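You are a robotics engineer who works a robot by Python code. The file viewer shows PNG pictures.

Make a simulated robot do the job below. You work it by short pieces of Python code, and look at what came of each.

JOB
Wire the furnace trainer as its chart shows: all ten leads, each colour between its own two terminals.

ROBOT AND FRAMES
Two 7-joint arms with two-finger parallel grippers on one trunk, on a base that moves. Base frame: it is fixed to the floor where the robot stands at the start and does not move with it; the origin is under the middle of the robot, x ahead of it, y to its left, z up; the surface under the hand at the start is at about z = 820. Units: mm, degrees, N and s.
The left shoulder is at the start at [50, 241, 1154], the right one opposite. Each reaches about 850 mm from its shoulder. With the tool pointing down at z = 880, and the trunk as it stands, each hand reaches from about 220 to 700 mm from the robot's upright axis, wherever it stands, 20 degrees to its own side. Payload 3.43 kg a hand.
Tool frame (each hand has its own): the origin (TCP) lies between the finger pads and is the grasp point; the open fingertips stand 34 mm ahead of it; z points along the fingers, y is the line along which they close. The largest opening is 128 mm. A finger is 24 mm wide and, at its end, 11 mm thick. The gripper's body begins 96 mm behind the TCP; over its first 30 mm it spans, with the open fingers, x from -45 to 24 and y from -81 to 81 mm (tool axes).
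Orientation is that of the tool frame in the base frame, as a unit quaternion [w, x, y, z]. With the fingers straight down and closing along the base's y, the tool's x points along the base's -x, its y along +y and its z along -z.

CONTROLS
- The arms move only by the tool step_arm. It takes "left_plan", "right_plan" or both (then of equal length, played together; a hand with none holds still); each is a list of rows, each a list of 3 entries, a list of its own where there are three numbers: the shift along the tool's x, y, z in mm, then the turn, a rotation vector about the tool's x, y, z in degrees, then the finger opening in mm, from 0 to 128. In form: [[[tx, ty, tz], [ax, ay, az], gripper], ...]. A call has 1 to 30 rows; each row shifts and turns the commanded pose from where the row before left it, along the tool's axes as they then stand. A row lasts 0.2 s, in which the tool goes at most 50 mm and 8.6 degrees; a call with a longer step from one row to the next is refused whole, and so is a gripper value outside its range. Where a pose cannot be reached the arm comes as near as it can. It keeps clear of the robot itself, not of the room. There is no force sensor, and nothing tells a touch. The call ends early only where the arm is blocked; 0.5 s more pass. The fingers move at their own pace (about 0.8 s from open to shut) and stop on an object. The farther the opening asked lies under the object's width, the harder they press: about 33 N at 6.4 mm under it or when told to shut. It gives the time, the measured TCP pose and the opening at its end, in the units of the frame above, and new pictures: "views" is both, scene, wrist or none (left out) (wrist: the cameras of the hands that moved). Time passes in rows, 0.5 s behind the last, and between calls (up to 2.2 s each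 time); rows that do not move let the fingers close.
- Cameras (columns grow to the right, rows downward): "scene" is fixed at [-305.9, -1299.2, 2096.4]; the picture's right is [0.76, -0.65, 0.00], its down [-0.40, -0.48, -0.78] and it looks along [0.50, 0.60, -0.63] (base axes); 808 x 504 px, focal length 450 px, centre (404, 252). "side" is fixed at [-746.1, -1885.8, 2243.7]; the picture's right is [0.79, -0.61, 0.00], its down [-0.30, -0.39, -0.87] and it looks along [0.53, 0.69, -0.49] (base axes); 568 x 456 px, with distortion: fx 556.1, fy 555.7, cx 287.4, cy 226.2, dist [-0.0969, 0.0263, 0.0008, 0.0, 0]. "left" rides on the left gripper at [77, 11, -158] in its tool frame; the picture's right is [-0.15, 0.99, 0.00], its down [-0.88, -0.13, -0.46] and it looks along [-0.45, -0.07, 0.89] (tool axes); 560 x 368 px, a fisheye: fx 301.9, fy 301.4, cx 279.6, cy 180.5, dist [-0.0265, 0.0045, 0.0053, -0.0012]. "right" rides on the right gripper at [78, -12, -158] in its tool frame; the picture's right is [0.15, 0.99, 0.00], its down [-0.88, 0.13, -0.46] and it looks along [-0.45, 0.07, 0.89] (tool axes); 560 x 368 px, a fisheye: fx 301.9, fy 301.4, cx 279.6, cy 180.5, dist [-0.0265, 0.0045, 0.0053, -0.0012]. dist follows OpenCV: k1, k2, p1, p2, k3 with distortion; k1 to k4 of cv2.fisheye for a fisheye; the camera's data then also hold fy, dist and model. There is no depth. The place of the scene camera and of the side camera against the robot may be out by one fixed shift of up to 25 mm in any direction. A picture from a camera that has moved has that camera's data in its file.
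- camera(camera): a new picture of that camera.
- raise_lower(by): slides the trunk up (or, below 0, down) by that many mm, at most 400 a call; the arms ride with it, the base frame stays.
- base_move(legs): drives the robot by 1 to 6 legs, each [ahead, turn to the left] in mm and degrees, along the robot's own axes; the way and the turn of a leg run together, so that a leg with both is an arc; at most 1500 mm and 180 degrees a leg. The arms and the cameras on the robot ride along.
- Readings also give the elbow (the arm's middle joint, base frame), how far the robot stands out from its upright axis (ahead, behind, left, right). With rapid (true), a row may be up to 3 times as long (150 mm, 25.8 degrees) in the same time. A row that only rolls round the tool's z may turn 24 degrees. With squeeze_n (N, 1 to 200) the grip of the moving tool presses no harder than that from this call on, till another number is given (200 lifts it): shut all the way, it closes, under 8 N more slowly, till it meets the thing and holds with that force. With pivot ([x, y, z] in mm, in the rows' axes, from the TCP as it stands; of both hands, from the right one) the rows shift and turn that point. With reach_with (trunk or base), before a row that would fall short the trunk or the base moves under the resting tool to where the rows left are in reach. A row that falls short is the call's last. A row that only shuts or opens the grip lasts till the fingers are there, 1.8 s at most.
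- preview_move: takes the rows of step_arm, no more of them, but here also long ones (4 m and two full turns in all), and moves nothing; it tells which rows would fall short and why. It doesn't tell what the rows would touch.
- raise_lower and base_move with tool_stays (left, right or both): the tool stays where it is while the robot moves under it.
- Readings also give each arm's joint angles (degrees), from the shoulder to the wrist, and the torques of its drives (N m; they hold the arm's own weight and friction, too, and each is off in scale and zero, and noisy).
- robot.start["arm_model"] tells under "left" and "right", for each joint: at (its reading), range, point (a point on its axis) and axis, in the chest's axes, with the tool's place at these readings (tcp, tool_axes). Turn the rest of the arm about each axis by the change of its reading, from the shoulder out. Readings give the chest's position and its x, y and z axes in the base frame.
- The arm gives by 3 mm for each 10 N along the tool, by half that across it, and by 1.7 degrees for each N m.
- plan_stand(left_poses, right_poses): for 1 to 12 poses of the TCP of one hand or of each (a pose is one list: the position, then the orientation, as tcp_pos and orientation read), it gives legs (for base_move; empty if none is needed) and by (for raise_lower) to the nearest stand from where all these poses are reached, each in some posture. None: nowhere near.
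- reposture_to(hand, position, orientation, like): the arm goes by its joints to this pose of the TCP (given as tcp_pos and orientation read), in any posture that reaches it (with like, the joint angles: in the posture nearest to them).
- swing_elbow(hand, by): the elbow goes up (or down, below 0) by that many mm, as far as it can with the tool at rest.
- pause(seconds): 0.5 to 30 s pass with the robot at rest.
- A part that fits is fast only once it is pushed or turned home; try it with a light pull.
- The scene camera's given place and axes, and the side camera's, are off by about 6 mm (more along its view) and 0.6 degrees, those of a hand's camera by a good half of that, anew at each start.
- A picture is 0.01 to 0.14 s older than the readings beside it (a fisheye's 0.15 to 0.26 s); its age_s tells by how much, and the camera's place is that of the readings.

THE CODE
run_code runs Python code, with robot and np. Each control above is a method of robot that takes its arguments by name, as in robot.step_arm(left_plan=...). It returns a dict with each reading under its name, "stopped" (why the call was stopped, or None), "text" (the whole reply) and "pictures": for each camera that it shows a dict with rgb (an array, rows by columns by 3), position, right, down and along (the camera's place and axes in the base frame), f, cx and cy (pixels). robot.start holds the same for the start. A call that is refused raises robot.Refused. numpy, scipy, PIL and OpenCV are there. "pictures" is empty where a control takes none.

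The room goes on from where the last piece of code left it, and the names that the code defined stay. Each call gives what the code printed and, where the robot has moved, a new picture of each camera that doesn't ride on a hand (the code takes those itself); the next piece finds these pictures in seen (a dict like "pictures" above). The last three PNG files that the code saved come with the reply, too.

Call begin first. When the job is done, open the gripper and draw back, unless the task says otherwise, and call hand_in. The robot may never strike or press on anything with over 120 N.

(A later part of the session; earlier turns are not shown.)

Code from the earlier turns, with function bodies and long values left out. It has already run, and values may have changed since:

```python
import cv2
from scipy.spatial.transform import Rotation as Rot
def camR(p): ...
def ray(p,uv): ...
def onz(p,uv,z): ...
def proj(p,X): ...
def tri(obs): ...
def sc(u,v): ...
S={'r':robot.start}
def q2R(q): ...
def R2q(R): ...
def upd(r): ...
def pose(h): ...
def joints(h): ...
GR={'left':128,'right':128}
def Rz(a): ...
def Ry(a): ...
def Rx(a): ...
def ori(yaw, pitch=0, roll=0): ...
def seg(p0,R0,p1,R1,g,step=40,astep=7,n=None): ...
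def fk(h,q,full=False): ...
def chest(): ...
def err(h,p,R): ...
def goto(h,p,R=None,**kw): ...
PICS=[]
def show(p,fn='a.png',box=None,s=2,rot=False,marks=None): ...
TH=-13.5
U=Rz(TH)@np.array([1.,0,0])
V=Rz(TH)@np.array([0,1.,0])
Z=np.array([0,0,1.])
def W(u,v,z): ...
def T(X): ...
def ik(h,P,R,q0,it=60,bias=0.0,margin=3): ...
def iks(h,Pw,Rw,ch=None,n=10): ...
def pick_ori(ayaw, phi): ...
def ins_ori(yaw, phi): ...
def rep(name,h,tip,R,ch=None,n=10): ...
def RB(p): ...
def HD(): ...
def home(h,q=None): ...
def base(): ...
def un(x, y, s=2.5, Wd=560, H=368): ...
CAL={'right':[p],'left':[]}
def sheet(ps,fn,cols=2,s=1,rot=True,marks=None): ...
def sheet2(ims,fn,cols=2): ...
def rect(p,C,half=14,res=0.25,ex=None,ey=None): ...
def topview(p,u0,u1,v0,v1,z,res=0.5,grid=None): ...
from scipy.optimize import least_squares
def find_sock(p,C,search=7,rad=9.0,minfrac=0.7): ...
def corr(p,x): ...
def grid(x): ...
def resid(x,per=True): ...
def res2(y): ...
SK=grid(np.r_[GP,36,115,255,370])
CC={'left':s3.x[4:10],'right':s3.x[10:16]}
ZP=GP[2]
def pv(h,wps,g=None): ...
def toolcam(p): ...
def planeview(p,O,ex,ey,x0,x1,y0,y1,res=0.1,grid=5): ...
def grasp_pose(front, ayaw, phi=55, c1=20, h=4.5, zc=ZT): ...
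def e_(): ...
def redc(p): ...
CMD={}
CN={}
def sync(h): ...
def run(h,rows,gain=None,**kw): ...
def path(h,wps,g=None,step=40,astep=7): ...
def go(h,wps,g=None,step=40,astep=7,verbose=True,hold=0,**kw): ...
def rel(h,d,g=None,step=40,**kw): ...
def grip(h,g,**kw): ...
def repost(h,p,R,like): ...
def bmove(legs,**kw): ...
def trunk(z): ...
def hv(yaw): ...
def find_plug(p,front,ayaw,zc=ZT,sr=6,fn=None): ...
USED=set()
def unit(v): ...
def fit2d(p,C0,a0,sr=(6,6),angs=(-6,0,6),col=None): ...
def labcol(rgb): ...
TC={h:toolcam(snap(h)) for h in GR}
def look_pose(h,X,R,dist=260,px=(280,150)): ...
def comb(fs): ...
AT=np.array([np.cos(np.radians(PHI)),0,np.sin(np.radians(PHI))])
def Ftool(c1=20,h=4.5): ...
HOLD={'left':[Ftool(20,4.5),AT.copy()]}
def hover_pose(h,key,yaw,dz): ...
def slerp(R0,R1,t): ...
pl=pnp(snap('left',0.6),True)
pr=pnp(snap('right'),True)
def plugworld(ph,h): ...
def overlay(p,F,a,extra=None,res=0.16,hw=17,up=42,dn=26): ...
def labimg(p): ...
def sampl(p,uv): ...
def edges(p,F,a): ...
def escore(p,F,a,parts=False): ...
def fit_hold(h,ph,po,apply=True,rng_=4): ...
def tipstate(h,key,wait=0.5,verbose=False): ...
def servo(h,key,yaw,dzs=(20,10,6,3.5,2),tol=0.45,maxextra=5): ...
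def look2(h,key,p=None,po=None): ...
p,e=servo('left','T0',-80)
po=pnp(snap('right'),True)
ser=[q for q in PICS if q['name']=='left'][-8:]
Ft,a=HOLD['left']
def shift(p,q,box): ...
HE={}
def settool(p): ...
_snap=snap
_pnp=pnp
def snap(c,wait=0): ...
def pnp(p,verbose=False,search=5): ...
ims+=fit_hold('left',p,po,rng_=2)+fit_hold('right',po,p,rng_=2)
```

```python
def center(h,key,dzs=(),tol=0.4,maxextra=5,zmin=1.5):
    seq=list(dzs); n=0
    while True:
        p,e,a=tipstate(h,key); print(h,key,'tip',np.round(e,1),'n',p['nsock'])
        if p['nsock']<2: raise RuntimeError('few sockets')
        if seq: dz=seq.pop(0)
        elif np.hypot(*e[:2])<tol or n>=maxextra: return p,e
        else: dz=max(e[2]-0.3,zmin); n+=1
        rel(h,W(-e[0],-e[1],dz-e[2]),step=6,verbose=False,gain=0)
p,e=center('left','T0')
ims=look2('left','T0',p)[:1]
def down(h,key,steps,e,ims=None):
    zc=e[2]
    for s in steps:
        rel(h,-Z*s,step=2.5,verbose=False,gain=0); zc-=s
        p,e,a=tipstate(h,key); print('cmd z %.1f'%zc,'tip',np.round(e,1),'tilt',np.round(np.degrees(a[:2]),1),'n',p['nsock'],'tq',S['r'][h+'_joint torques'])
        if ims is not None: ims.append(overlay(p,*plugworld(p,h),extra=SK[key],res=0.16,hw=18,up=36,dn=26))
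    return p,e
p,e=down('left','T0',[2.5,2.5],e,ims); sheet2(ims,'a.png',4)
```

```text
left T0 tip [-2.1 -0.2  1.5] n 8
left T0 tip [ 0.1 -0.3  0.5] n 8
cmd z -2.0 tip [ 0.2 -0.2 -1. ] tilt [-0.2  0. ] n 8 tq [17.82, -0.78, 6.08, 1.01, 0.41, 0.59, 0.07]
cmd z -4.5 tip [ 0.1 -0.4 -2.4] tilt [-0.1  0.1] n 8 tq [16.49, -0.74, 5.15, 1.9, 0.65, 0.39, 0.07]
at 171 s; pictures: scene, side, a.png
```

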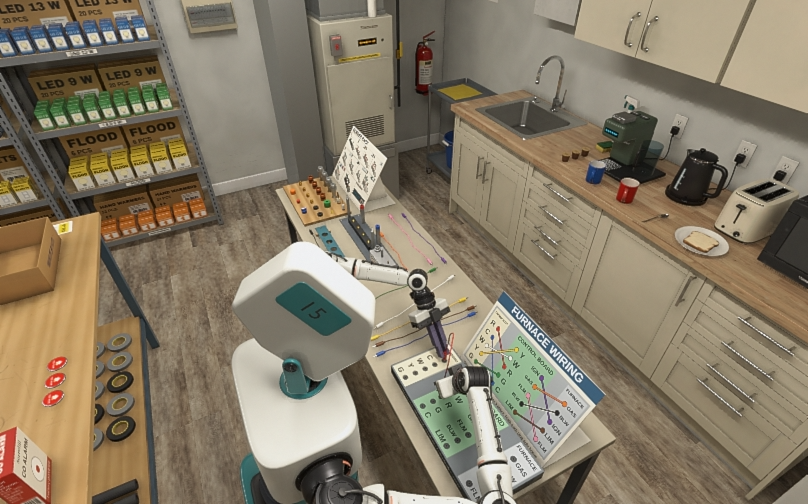

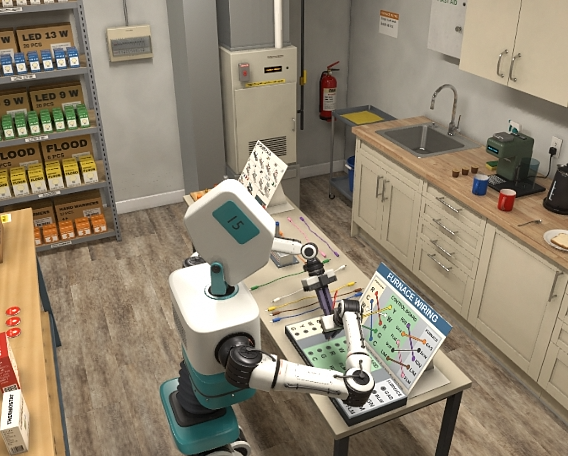

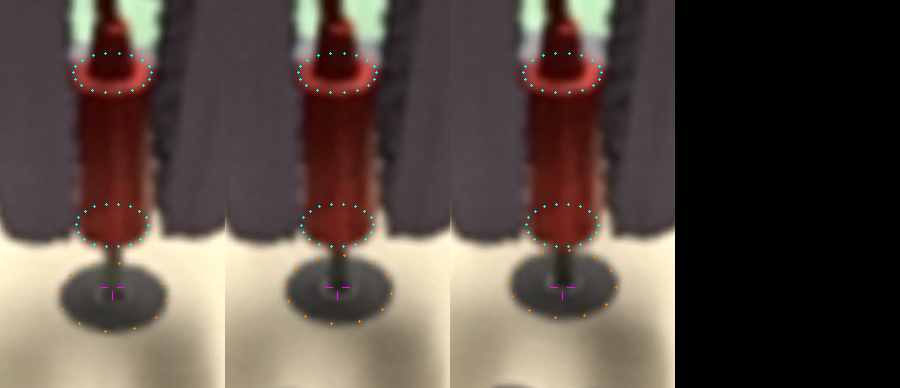

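```python
ims=[]
p,e=down('left','T0',[3,3,3,3],np.array([0,0,-4.5]),ims); sheet2(ims,'a.png',4)
```

```text
cmd z -7.5 tip [ 0.1 -0.3 -5.2] tilt [-0.1 -0.1] n 8 tq [15.83, -0.96, 5.07, 1.01, 0.23, 0.15, 0.06]
cmd z -10.5 tip [ 0.1 -0.4 -7. ] tilt [-0.1 -0.2] n 8 tq [14.85, -0.64, 4.17, 0.94, 0.07, 0.18, 0.04]
cmd z -13.5 tip [ 0.2 -0.4 -8.4] tilt [-0.2 -0.3] n 8 tq [13.46, -1.44, 3.58, 0.61, -0.46, 0.77, 0.03]
cmd z -16.5 tip [  0.2  -0.5 -11.5] tilt [-0.1 -0.4] n 7 tq [12.35, -1.25, 2.83, 0.72, -0.49, 0.08, 0.04]
at 176 s; pictures: scene, side, a.png
```

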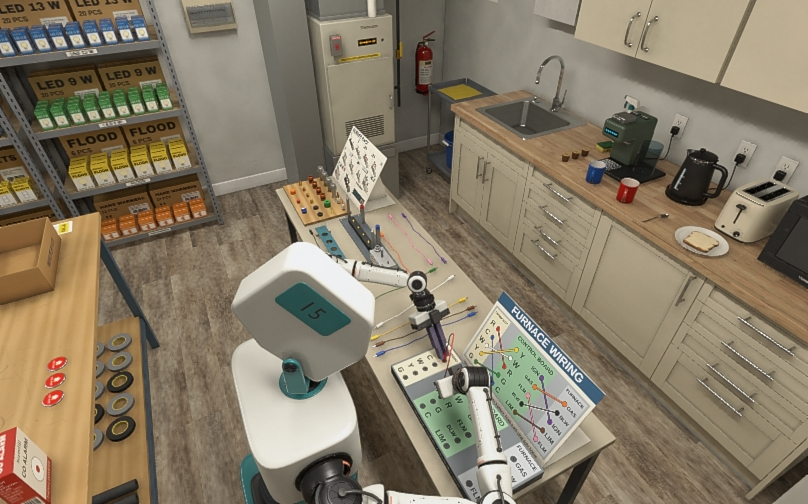

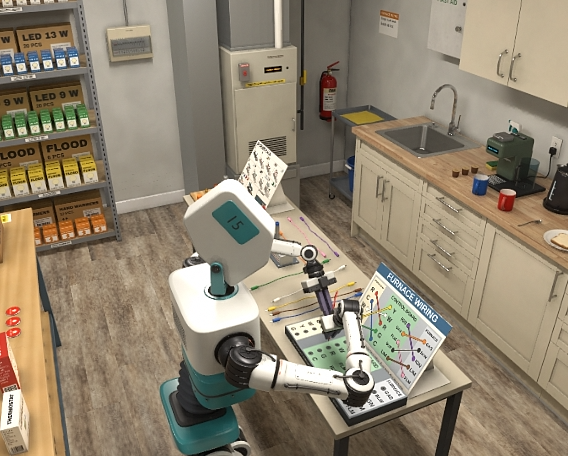

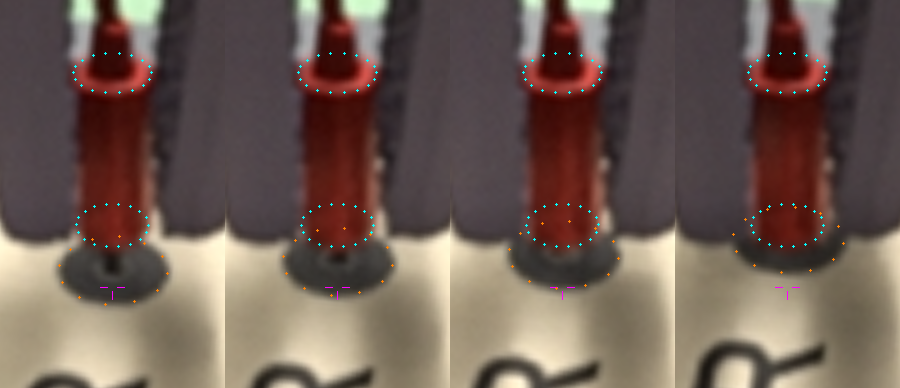

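```python
ims=[]
p,e=down('left','T0',[2,2,2],np.array([0,0,-16.5]),ims); ims+=look2('left','T0',p)[1:]; sheet2(ims,'a.png',4)
```

```text
cmd z -18.5 tip [  0.1  -0.5 -12.5] tilt [ 0.  -0.3] n 7 tq [12.03, -1.69, 2.71, 1.25, -0.14, -0.03, 0.06]
cmd z -20.5 tip [  0.1  -0.5 -13.4] tilt [-0.  -0.5] n 6 tq [11.31, -1.01, 2.12, 0.59, -0.66, 0.0, 0.08]
cmd z -22.5 tip [  0.2  -0.5 -13.3] tilt [ 0.1 -0.5] n 7 tq [9.65, -1.58, 1.11, 0.94, -0.66, -0.04, 0.03]
at 178 s; pictures: scene, side, a.png
```

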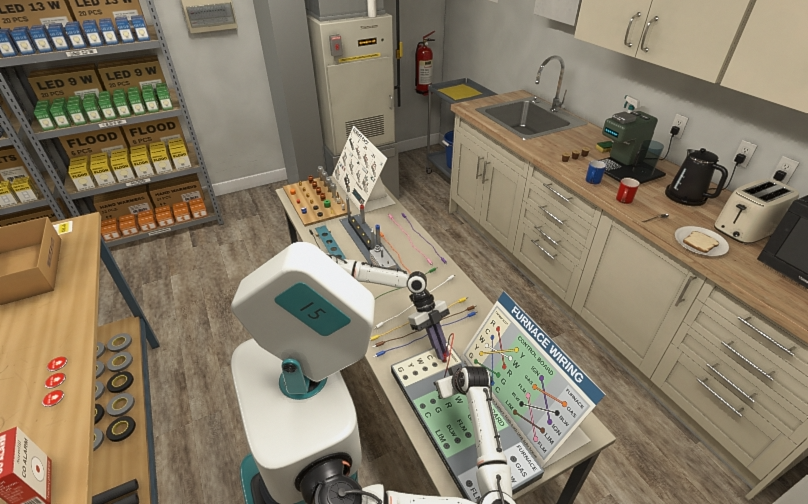

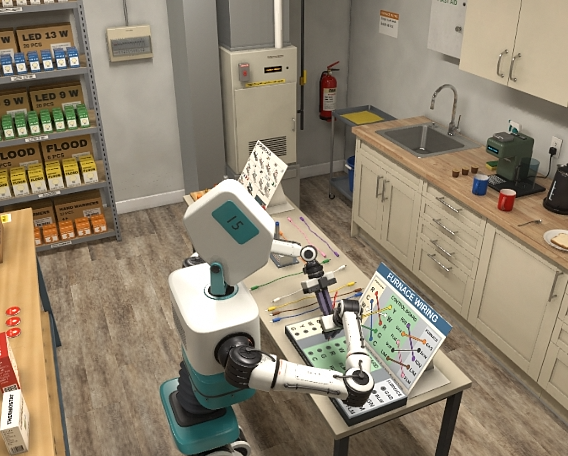

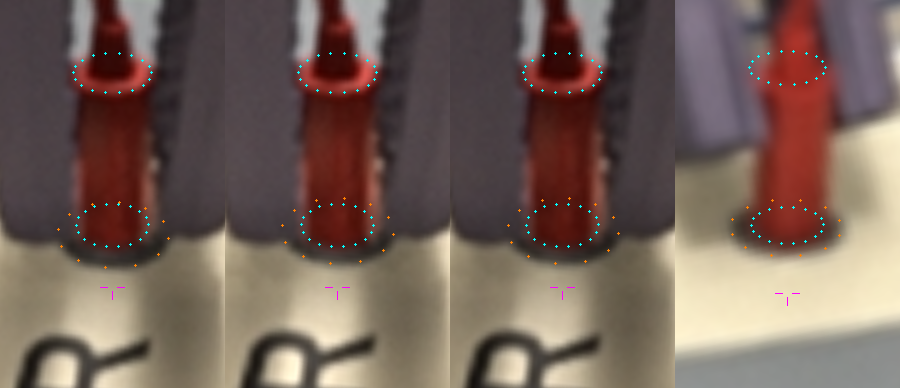

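```python
p,e=down('left','T0',[3],np.array([0,0,-22.5]))
p,e=down('left','T0',[-11,-3,4],np.array([0,0,-25.5]))
print(T(CMD['left'][0]-p['tcp']))
```

```text
STOPPED/SHORT None [-0.49  2.35 12.37] t: 178.9
left_tcp_pos: [395.7, -644.4, 903.2]
left_orientation: [0.198, 0.695, 0.656, -0.217]
left_grip_width: 11.2
left_joint angles: [76.3, 51.5, -85.8, 85.4, 109.7, -60.8, -54.1]
left_joint torques: [5.67, -1.86, -0.72, 0.31, -1.34, -0.03, -0.01]
left_elbow: [192.6, -303.5, 1137.1]
right_tcp_pos:
Traceback (most recent call last):
  File "code38", line 2, in <module>
    p,e=down('left','T0',[3],np.array([0,0,-22.5]))
        ~~~~^^^^^^^^^^^^^^^^^^^^^^^^^^^^^^^^^^^^^^^
  File "code35", line 16, in down
    rel(h,-Z*s,step=2.5,verbose=False,gain=0); zc-=s
    ~~~^^^^^^^^^^^^^^^^^^^^^^^^^^^^^^^^^^^^^^
  File "code22", line 37, in rel
    def rel(h,d,g=None,step=40,**kw): return go(h,[(CMD[h][0]+np.array(d,float),None)],g=g,step=step,**kw)
                                             ~~^^^^^^^^^^^^^^^^^^^^^^^^^^^^^^^^^^^^^^^^^^^^^^^^^^^^^^^^^^^
  File "code22", line 35, in go
    if S['bad']: raise RuntimeError('move fell short')
                 ^^^^^^^^^^^^^^^^^^^^^^^^^^^^^^^^^^^^^
RuntimeError: move fell short
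at 179 s; pictures: scene, side
```

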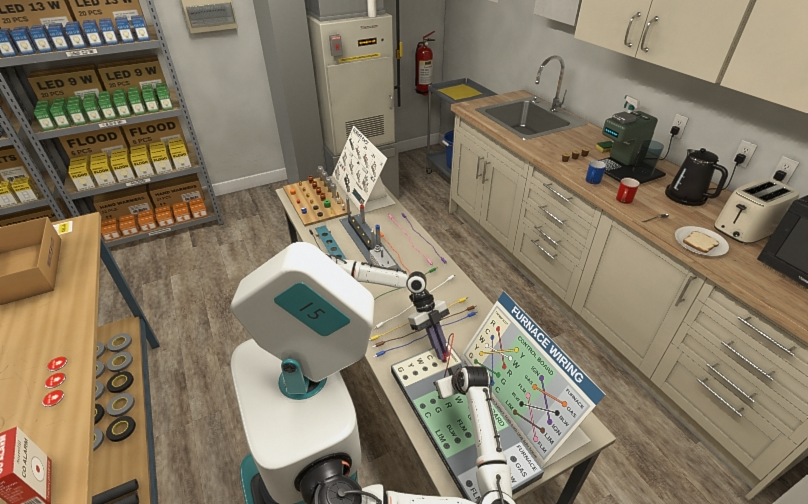

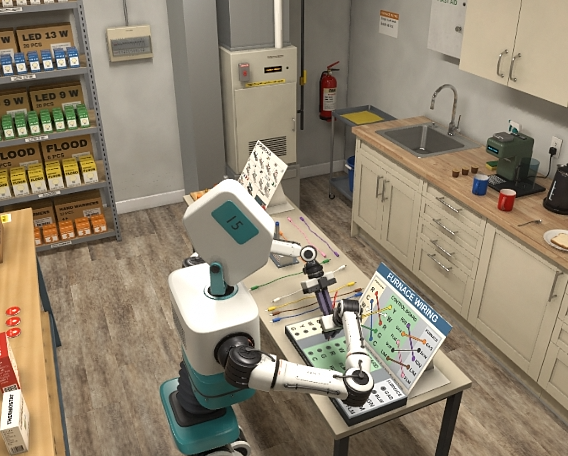

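```python
CMD['left']=(CMD['left'][0]-W(-0.49,2.35,12.37),CMD['left'][1]); CN['left']=5
def run(h,rows,gain=None,guard=20,**kw):
    r=None
    for i in range(0,len(rows),30):
        part=rows[i:i+30]
        r=upd(robot.step_arm(**{h+'_plan':part},views='none',**kw))
        p,R=CMD[h]; p0=p.copy()
        for t,a,g in part:
            p=p+R@np.array(t); R=R@Rot.from_rotvec(np.radians(a)).as_matrix()
        GR[h]=part[-1][2]
        pm,Rm=pose(h)
        if r['stopped'] or np.linalg.norm(pm-p)>guard or np.degrees(Rot.from_matrix(R.T@Rm).magnitude())>5:
            print('STOPPED/SHORT',r['stopped'],T(pm-p),r['text'][-300:]); sync(h); S['bad']=True; break
        if gain is None:
            if np.linalg.norm(p-p0)>3: CN[h]+=1; k=max(0.25,1/CN[h])
            else: k=0
        else: k=gain
        CMD[h]=(p+k*(pm-p),R@Rot.from_rotvec(k*Rot.from_matrix(R.T@Rm).as_rotvec()).as_matrix())
    return r
print(tipstate('left','T0')[1])
p,e=down('left','T0',[-6,-5,-3,4],np.array([0,0,-25.5]))
print(T(CMD['left'][0]-p['tcp']))
```

```text
[  0.29  -0.72 -13.41]
cmd z -19.5 tip [  0.2  -0.7 -13.4] tilt [ 0.1 -0.5] n 6 tq [11.3, -2.07, 2.36, 1.18, -0.32, -0.18, 0.09]
cmd z -14.5 tip [  0.2  -0.6 -13.3] tilt [ 0.  -0.1] n 7 tq [15.61, -1.81, 4.71, 1.68, 0.7, -0.12, 0.12]
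cmd z -11.5 tip [  0.1  -0.4 -13.2] tilt [-0.   0.1] n 7 tq [18.99, -0.98, 6.91, 2.3, 1.42, -0.34, 0.04]
cmd z -15.5 tip [  0.   -0.6 -13.3] tilt [ 0.1 -0.1] n 7 tq [14.58, -1.23, 3.9, 2.15, 0.66, -0.32, 0.06]
[ 0.63 -2.37  0.11]
at 184 s; pictures: scene, side
```

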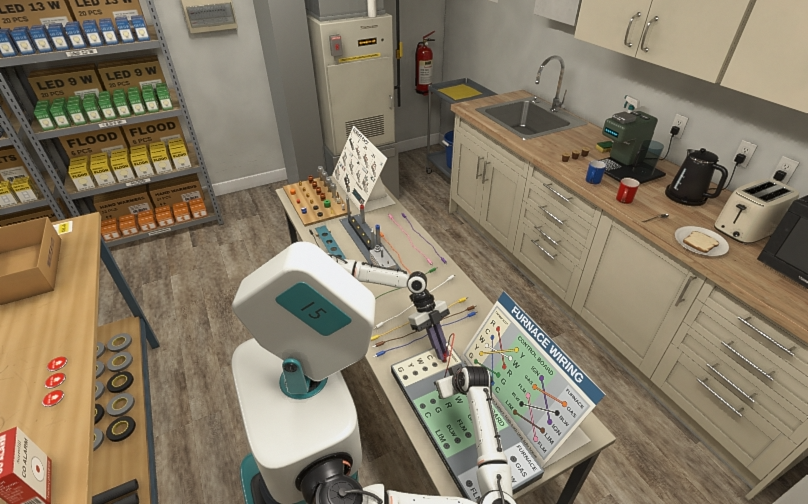

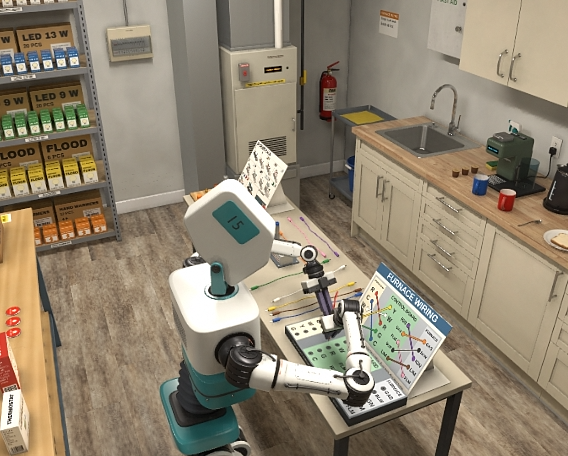

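```python
def release(h,key,back=45):
    grip(h,23); USED.add(key)
    R=CMD[h][1]
    rel(h,-R[:,2]*back,step=12,verbose=False)
def push(h,key,e,ims=None):
    zc=e[2]
    def mv(z,wait=0.5):
        nonlocal zc
        rel(h,Z*(z-zc),step=2.5,verbose=False,gain=0); zc=z
        p,e,a=tipstate(h,key,wait); print(' cmd %.1f'%zc,'tip',np.round(e,1),'n',p['nsock'],'tq1',S['r'][h+'_joint torques'][0]); return p,e
    def im(p):
        if ims is not None: ims.append(overlay(p,*plugworld(p,h),extra=SK[key],res=0.16,hw=14,up=36,dn=20))
    p,e=mv(-6); im(p)
    if e[2]>-1.9 or np.hypot(*e[:2])>1.6:
        print('NOT ENTERED'); mv(3); return False
    p,e=mv(-14); 
    if e[2]>-6: 
        im(p); print('STUCK'); mv(e[2]); return False
    p,e1=mv(-21); p,e2=mv(-24); im(p)
    ok=e2[2]<-12.6 and abs(e2[2]-e1[2])<0.5
    if not ok:
        e1=e2; p,e2=mv(-27); ok=e2[2]<-12.4 and abs(e2[2]-e1[2])<0.5
    p,e=mv(e2[2]-1.5); print('HOME' if ok else 'UNSURE'); S['last']=p
    return ok
release('left','T0')
goto('right',*hover_pose('right','L2',85,16),step=10)
p,e=center('right','L2',dzs=(8,4,2))
ims=look2('right','L2',p)
ok=push('right','L2',e,ims)
ims+=look2('right','L2')[1:]; sheet2(ims,'a.png',5)
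```

```text
left grip 23.2
right at [ 464.6 -689.3  930.8] err [-1.2  1.1 -0.1] 0.33 grip 10.9 q [73, 26, -77, 97, 86, -65, -19] elb [322, -1083, 1103]
right L2 tip [ 0.1  0.5 13.6] n 6
right L2 tip [ 0.  -0.3  7.6] n 6
right L2 tip [0.7 0.2 3.9] n 6
right L2 tip [0.8 0.1 1.9] n 6
right L2 tip [-0.2  0.6  1.8] n 6
right L2 tip [-0.6 -0.4  0.7] n 6
right L2 tip [-0.6 -0.4  1.8] n 6
right L2 tip [-0.6 -0.5  1.8] n 6
right L2 tip [-0.2  0.5  1.7] n 6
 cmd -6.0 tip [ 0.2  0.3 -4.3] n 6 tq1 11.77
 cmd -14.0 tip [ 0.2  0.3 -9. ] n 5 tq1 9.6
 cmd -21.0 tip [  0.2   0.3 -13.4] n 5 tq1 8.2
 cmd -24.0 tip [  0.3   0.3 -13.5] n 5 tq1 6.46
 cmd -15.0 tip [  0.2   0.3 -13.5] n 5 tq1 11.62
HOME
at 202 s; pictures: scene, side, a.png
```

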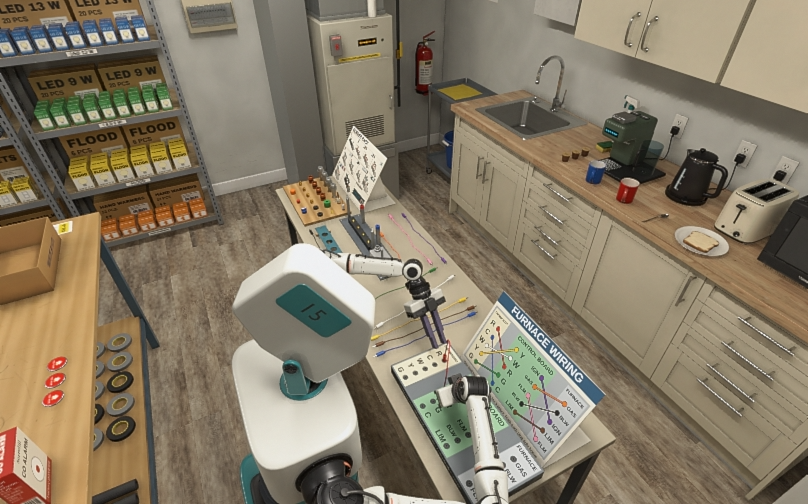

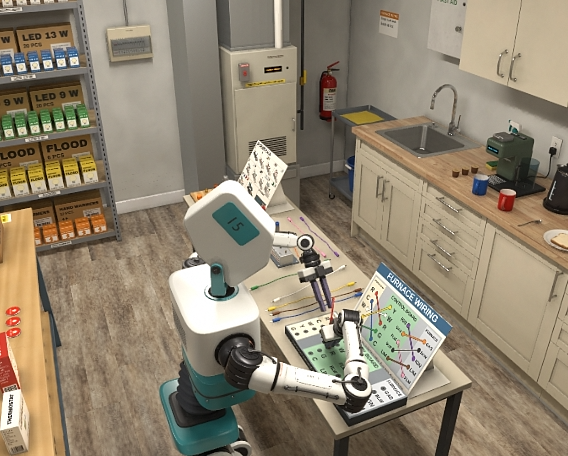

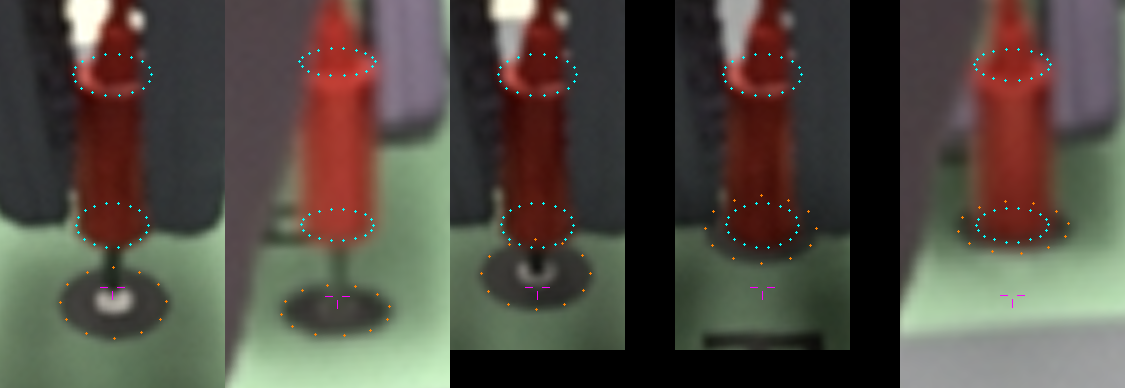

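```python
release('right','L2')
goto('right',W(450,-820,1040),ori(TH+75,45),g=60)
goto('left',W(520,-420,1040),ori(TH-70,45),g=60)
_u=USED.copy(); USED.clear()
REF=[pnp(corr(q,CC[q['name']])) for hh in CAL for q in CAL[hh]]
USED.update(_u)
def patch(p,C,hu,hv_,res=0.4):
    us=np.arange(hu,-hu-1e-6,-res); vs=np.arange(hv_,-hv_-1e-6,-res); B,A=np.meshgrid(vs,us)
    uv=proj(p,C+A.reshape(-1,1)*U+B.reshape(-1,1)*V).reshape(len(us),len(vs),2).astype(np.float32)
    if uv[...,0].min()<1 or uv[...,0].max()>558 or uv[...,1].min()<1 or uv[...,1].max()>366: return None
    return cv2.remap(np.ascontiguousarray(p['rgb'][...,1]).astype(np.float32),uv[...,0],uv[...,1],cv2.INTER_CUBIC)
def ncc(a,b):
    a=a-a.mean(); b=b-b.mean(); return float((a*b).sum()/np.sqrt((a*a).sum()*(b*b).sum()+1e-9))
cand=[]
for i in range(5):
    cand+=[(SK[f'T{i}']+V*33,12,12),(SK[f'L{i}']-V*33,12,12),(SK[f'R{i}']+V*23,10,10),(SK[f'R{i}']+V*43,10,10),(SK[f'F{i}']-V*22,10,10),(SK[f'F{i}']-V*42,10,10)]
for v in (-512,-532,-552,-572,-662,-686,-710,-734,-762,-786,-810,-912,-934,-956,-974): cand.append((W(574,v,ZP),10,11.2))
LM=[]
for C,hu,hw in cand:
    c=[]
    for q in REF:
        t=patch(q,C,hu,hw)
        if t is None or t.std()<12: continue
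        d=C-np.array(q['position']); D=np.linalg.norm(d); c.append((D*D/-d[2],t))
    c.sort(key=lambda x:x[0])
    good=[t for s_,t in c if sum(ncc(t,t2)>0.8 for _,t2 in c)>=3][:2]
    if good: LM.append((C,hu,hw,np.mean([(t-t.mean())/t.std() for t in good],0).astype(np.float32)))
print(len(LM),len(cand))
def find_lm(p,lm,sr=4.0,res=0.4):
    C,hu,hw,t=lm; d=C-np.array(p['position']); D=np.linalg.norm(d)
    if D>400 or -d[2]/D<0.38 or d@np.array(p['along'])<0: return None
    s=patch(p,C,hu+sr,hw+sr)
    if s is None: return None
    sig=max(0.3,(D*D/-d[2]/302*0.5-0.3))/res*0.6
    m=cv2.matchTemplate(s,cv2.GaussianBlur(t,(0,0),sig),cv2.TM_CCOEFF_NORMED); iy,ix=np.unravel_index(m.argmax(),m.shape)
    if m.max()<0.88 or not(0<iy<m.shape[0]-1 and 0<ix<m.shape[1]-1): return None
    sub=lambda a,b,c:0.5*(a-c)/(a-2*b+c)
    y=iy+sub(m[iy-1,ix],m[iy,ix],m[iy+1,ix]); x=ix+sub(m[iy,ix-1],m[iy,ix],m[iy,ix+1])
    return proj(p,C+U*(sr-y*res)+V*(sr-x*res))
def pnp(p,verbose=False,search=5,socks=True,lms=True):
    ob=[]
    if socks:
        for k,C in SK.items():
            if k in USED: continue
            f=find_sock(p,C,search=search)
            if f: ob.append((C,f[0]))
    ns=len(ob)
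    if lms:
        for lm in LM:
            f=find_lm(p,lm,sr=round(search/0.4)*0.4)
            if f is not None: ob.append((lm[0],f))
    if len(ob)==0:
        q=dict(p); q['nsock']=0; return q
    Xs=np.array([o[0] for o in ob]); uv=np.array([o[1] for o in ob])
    def r(x): return np.r_[((np.atleast_2d(proj(corr(p,x),Xs))-uv)/0.1).ravel(),x/np.array([1.2,1.2,1.2,.15,.15,.15])]
    s=least_squares(r,np.zeros(6),loss='soft_l1'); q=corr(p,s.x); q['nsock']=len(ob); q['dx']=s.x
    if verbose: print('pnp',p['name'],ns,len(ob)-ns,np.round(s.x,2),'rms %.2f'%(np.sqrt(np.mean(s.fun[:-6]**2))*.1))
    return settool(q)
for i in (62,63,66,70,95):
    q=PICS[i]
    if q['name'] in GR:
        a=pnp(q,True,lms=False); b=pnp(q,True,socks=False); print('  ',T(a['tcp']-b['tcp']))
pl=snap('left',0.5); pr=snap('right'); sheet([pl,pr],'a.png',2,s=1.2)
show(snap('side'),'b.png',box=(250,220,450,400),s=4)
```

```text
right grip 23.0
right at [ 445.3 -823.3 1040.8] err [-4.7 -3.3  0.8] 0.29 grip 60.0 q [72, 56, -62, 116, 101, -62, -20] elb [226, -1215, 1129]
left at [ 520.7 -418.8 1040.9] err [0.6 1.2 0.9] 0.56 grip 60.3 q [83, 71, -76, 88, 123, -70, -56] elb [173, -193, 1173]
45 45
pnp left 7 0 [ 0.24 -0.94 -0.49 -0.04  0.   -0.06] rms 0.04
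pnp left 0 11 [ 0.4  -0.77 -0.71 -0.   -0.   -0.07] rms 0.05
   [-0.11 -0.17 -0.18]
pnp right 5 0 [-0.27 -0.28  0.71  0.11 -0.03  0.06] rms 0.06
pnp right 0 13 [-0.8  -0.21  0.67  0.12  0.08  0.1 ] rms 0.09
   [-0.19 -0.   -0.08]
pnp left 6 0 [-0.81  0.06 -1.52  0.04  0.04 -0.06] rms 0.02
pnp left 0 12 [-0.37  0.14 -1.58  0.08 -0.04 -0.1 ] rms 0.06
   [-0.2  -0.09  0.01]
pnp left 6 0 [ 1.05 -0.63  0.04 -0.01  0.06 -0.04] rms 0.03
pnp left 0 11 [ 1.36 -0.55 -0.07  0.02 -0.   -0.06] rms 0.06
   [-0.14 -0.11 -0.05]
pnp right 5 0 [-0.21  0.02  0.39  0.06 -0.03 -0.09] rms 0.06
pnp right 0 12 [-0.46  0.12  0.38  0.07  0.02 -0.07] rms 0.11
   [-0.09 -0.03 -0.07]
at 207 s; pictures: scene, side, a.png, b.png
```

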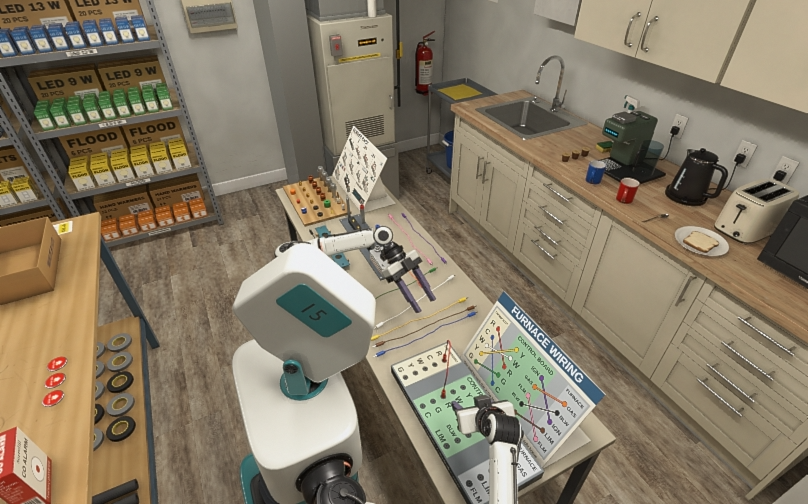

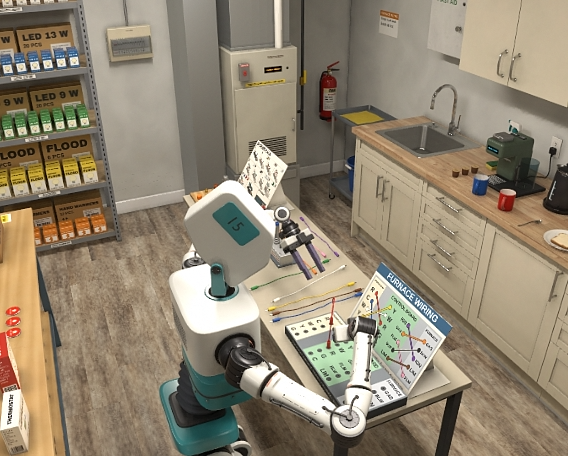

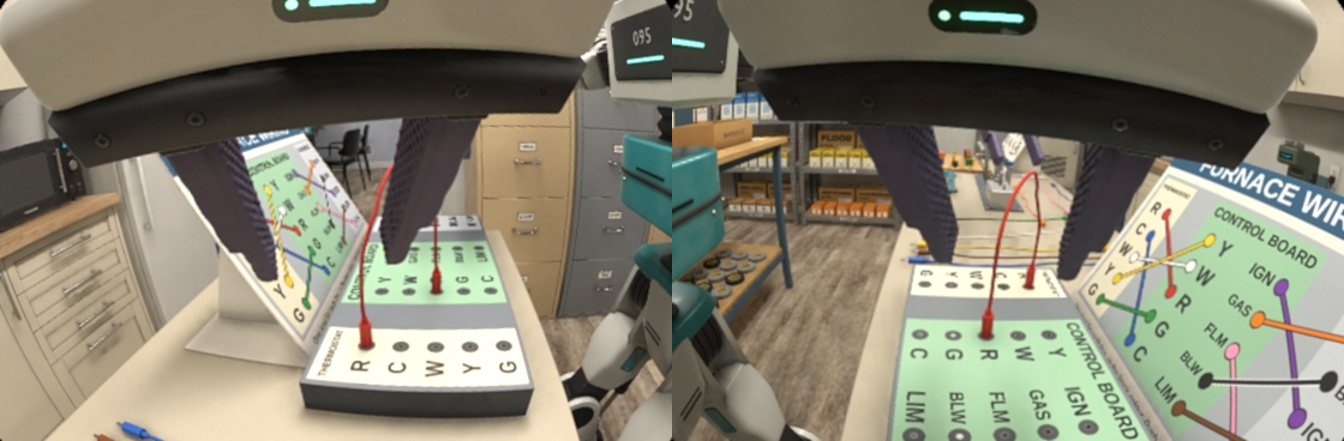

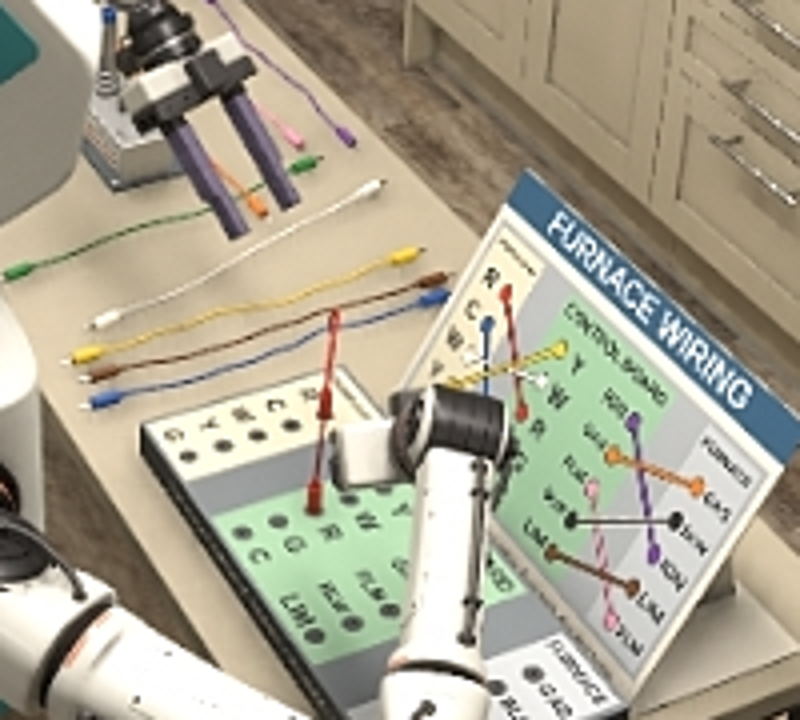

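```python
def pick_look(front,ayaw,h='left',g=30,via=None):
    P,R=grasp_pose(front,ayaw)
    wp=(via or [])+[(P+Z*110-hv(ayaw)*40,R),(P+Z*45,R)]
    go(h,wp,g=g,step=35)
    p=snap(h,0.6); F,yaw=find_plug(p,front,ayaw); S['pk']=(F,yaw); S['pkim']=[S['im']]
    return p
def pick_do(h='left',g=24,lift=40):
    F,yaw=S['pk']; P,R=grasp_pose(F,yaw)
    goto(h,P+Z*25,R,g=g,verbose=False); goto(h,P+Z*13,R,step=8,verbose=False)
    p=snap(h,0.6); F2,yaw2=find_plug(p,F,yaw,sr=3); S['pkim'].append(S['im'])
    if np.linalg.norm(F2-F)>4 or abs(yaw2-yaw)>6: sheet2(S['pkim'],'a.png',4); raise RuntimeError('plug estimate jumped')
    P2,_=grasp_pose(F2,yaw); d=P2-p['tcp']; d[2]=P[2]-CMD[h][0][2]
    rel(h,d,step=5)
    grip(h,0); w=S['r'][h+'_grip_width']
    if not 9.5<w<13: raise RuntimeError('grip width %.1f'%w)
    rel(h,Z*lift-hv(yaw)*10,step=15,verbose=False)
    HOLD[h]=[Ftool(20,5.3),AT.copy()]
    p=snap(h,0.5); S['pkim'].append(overlay(p,*plugworld(p,h),res=0.2,hw=20,up=38,dn=22))
    sheet2(S['pkim'],'a.png',4)
Rm=slerp(CMD['left'][1],pick_ori(0,55),0.6)
p=pick_look(W(768,-398,826),1,via=[(W(600,-360,1030),Rm)])
topview(p,720,810,-440,-300,826,0.2,10).save('a.png')
```

```text
left at [ 726.2 -398.1  895. ] err [-0.9  0.6 -0.8] 0.57 grip 30.6 q [75, 46, -94, 75, 33, -34, -115] elb [277, -272, 1117]
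plug front [ 766.5 -398.   826. ] yaw 1.7 score 5.70
at 213 s; pictures: scene, side, a.png
```

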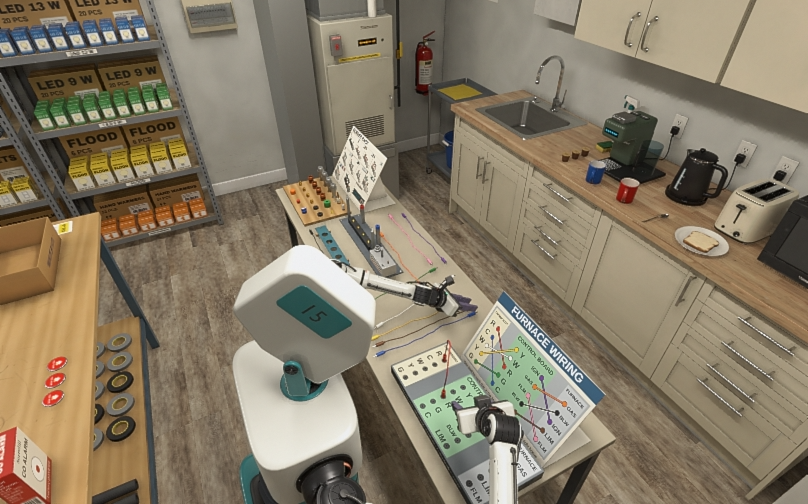

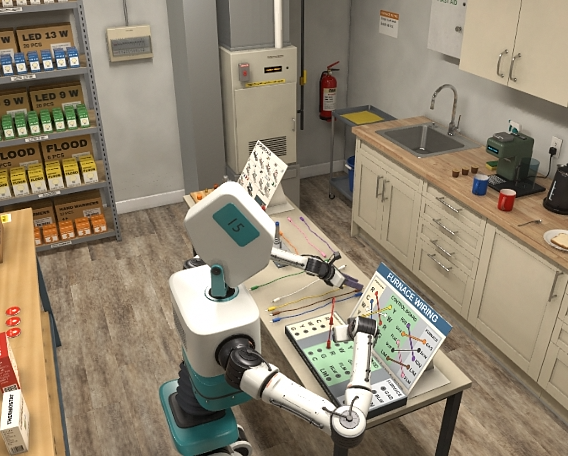

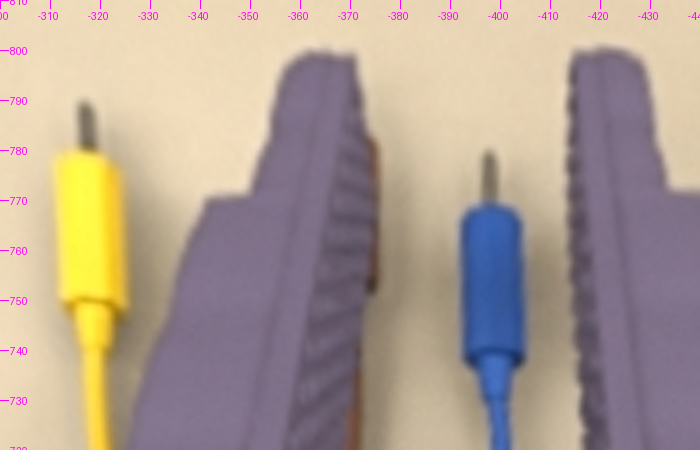

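```python
pick_do(g=19)
wp=[(W(660,-400,1000),pick_ori(2,60)),(W(590,-400,1120),pick_ori(5,68)),(W(530,-410,1230),pick_ori(5,75)),(W(520,-430,1420),pick_ori(0,82)),(W(530,-640,1440),pick_ori(0,82))]
pv('left',wp)
for yaw in (45,85):
    R=ins_ori(yaw,55); Bc=W(500,-640,1075)
    pv('right',[(look_pose('right',Bc,R,260,(280,175)),R),(Bc-Z*14-R@Ftool(20,9),R)])
```

```text
plug front [ 766.6 -399.5  826. ] yaw 2.1 score 5.41
left at [ 724.5 -399.9  850.3] err [-2.2  0.4 -0.5] 0.09 grip 19.4 q [69, 43, -92, 71, 25, -32, -108] elb [278, -282, 1089]
left grip 11.5
preview left every row is in reach
preview right every row is in reach
preview right every row is in reach
at 218 s; pictures: scene, side, a.png
```

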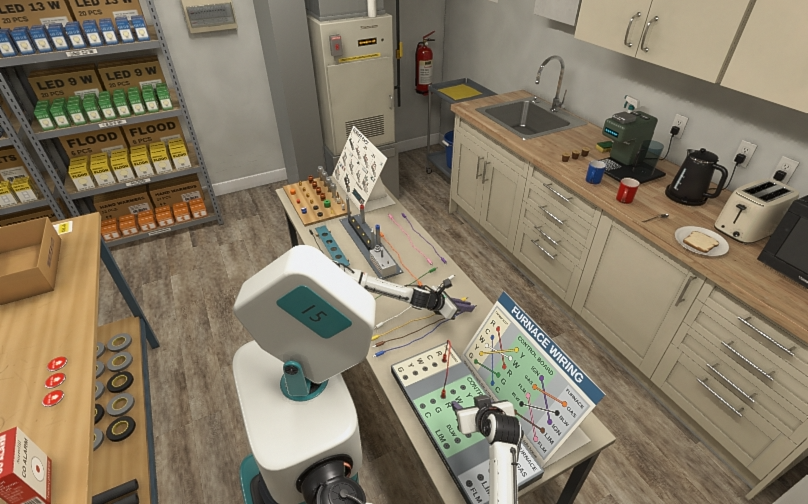

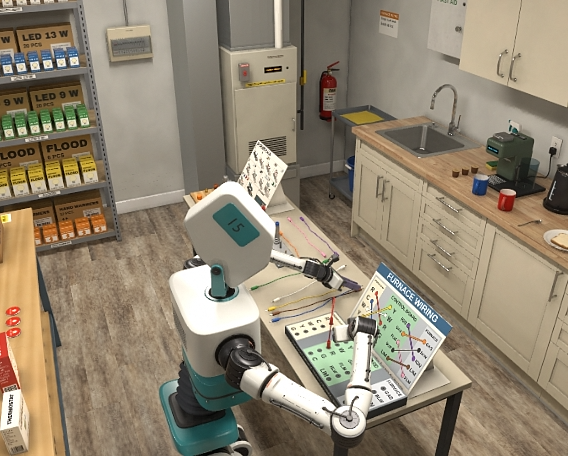

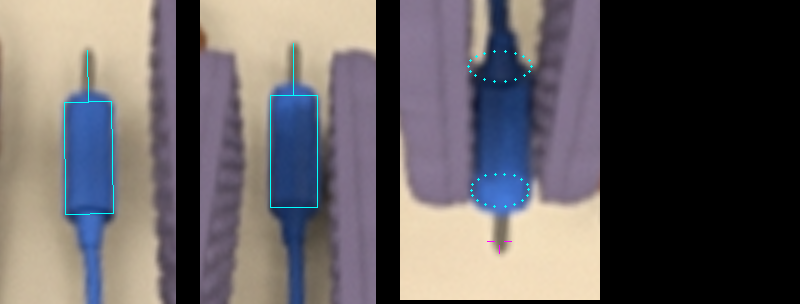

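```python
COL={'red':(190,35,35),'blue':(45,85,170),'white':(225,222,210),'yellow':(240,205,40),'green':(45,130,60),'brown':(130,78,50),'orange':(240,120,40),'pink':(240,150,180),'purple':(110,55,160),'black':(35,35,35)}
def hang_measure(color,yaws=(90,45),off=None,sr=(24,18)):
    pL,RL=CMD['left']; hd=unit([RL[0,2],RL[1,2],0])
    Bc=pL+(S.get('hoff',np.array([-26,0,-385.])) if off is None else off)@np.array([hd,np.cross(Z,hd),Z])
    fs=[]
    for yaw in yaws:
        R=ins_ori(yaw,55); goto('right',look_pose('right',Bc,R,265,(280,175)),R,g=110,verbose=False)
        p=snap('right',1.0); p=pnp(p); f=fit2d(p,Bc,-Z,sr=sr,col=labcol(COL[color])); fs.append(f); print(p['nsock'],np.round(T(f['C']),1),np.round(T(f['ax']),2),round(float(f['score']),1))
    C,a,e=comb(fs); o=np.array([hd,np.cross(Z,hd),Z])@(C-pL)
    print('B',T(C),T(a),e,'off',o); S['B']=(C,a); S['hoff_last']=o; S['hims']=[f['im'] for f in fs]
    sheet2(S['hims'],'a.png',4); return C,a,e
goto('right',W(450,-800,1130),ori(TH+85,40),g=110)
wp[-2]=(W(520,-430,1440),pick_ori(0,82)); wp[-1]=(W(530,-640,1460),pick_ori(0,82))
go('left',wp[:4],step=25); go('left',wp[4:],step=15)
C,a,e=hang_measure('blue')
```

```text
right at [ 450.8 -798.7 1129.3] err [ 0.8  1.2 -0.7] 0.16 grip 109.7 q [86, 44, -60, 103, 110, -80, -23] elb [282, -1168, 1173]
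left at [ 518.7 -432.5 1440.4] err [-1.4 -2.5  0.4] 0.37 grip 11.5 q [120, 59, -62, 111, 59, -81, -132] elb [203, -222, 1271]
left at [ 532.1 -641.7 1460.5] err [ 2.1 -1.8  0.5] 0.37 grip 11.5 q [126, 23, -70, 98, 49, -93, -114] elb [286, -373, 1356]
4 [ 511.8 -639.8 1097.5] [ 0.02  0.   -1.  ] 1.5
2 [ 505.  -640.8 1090.4] [-0.  0. -1.] 3.1
B [ 510.64 -633.49 1090.34] [ 0.02  0.03 -1.  ] [array([ 1.4, -4.4]), array([0.1, 4.6])] off [ -19.89    6.94 -369.78]
at 234 s; pictures: scene, side, a.png
```

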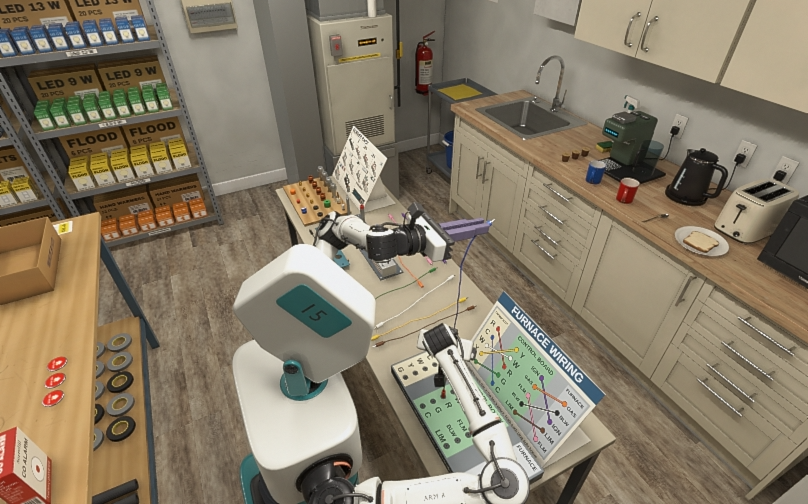

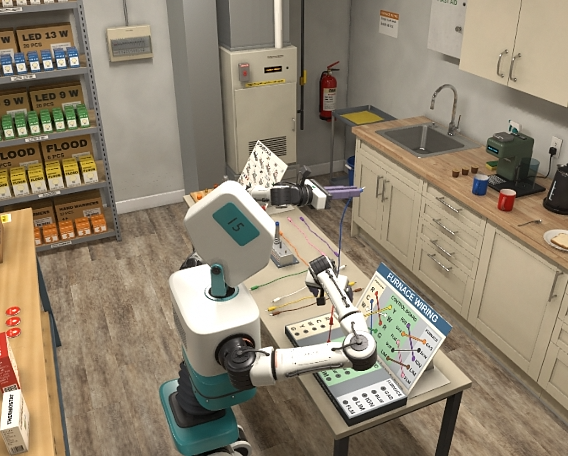

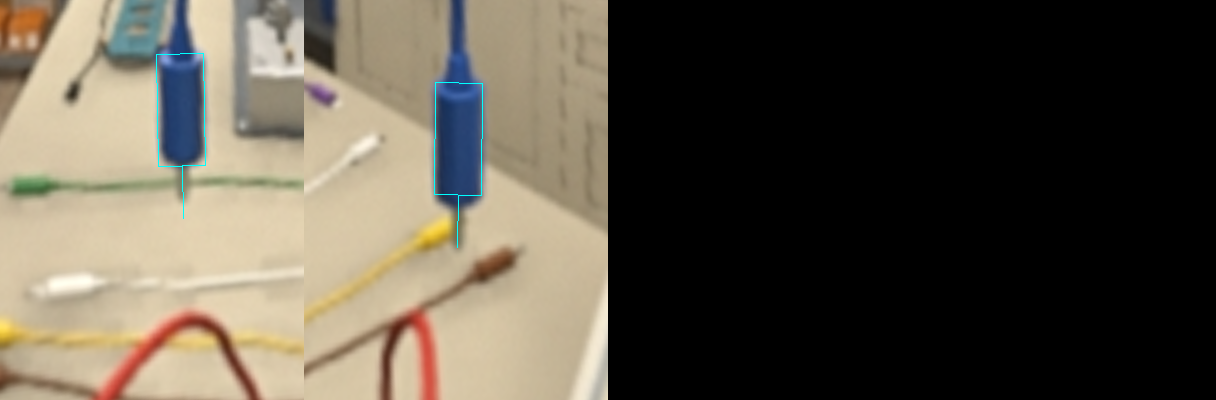

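```python
print(T(pose('left')[0]),T(CMD['left'][0]),[ (T(q['position']),q.get('dx')) for q in PICS[-2:]])
S['hoff']=np.array([-20,7,-370.])
C,a,e=hang_measure('blue',yaws=(45,90))
print(T(pose('left')[0]),S['r']['chest position'])
```

```text
[ 533.23 -641.24 1459.1 ] [ 530.53 -640.43 1460.13] [(array([ 522.87, -870.83, 1200.49]), None), (array([ 352.81, -816.7 , 1201.98]), None)]
2 [ 511.4 -634.2 1085. ] [-0.  0. -1.] 3.8
2 [ 508.9 -633.6 1084.2] [-0. -0. -1.] 3.6
B [ 509.29 -636.73 1086.5 ] [-0.  0. -1.] [array([-0. , -0.4]), array([-0.1,  0.4])] off [ -21.24    3.7  -373.63]
[ 533.23 -641.24 1459.2 ] [-166.8, -700.1, 1184.1]
at 239 s; pictures: scene, side, a.png
```

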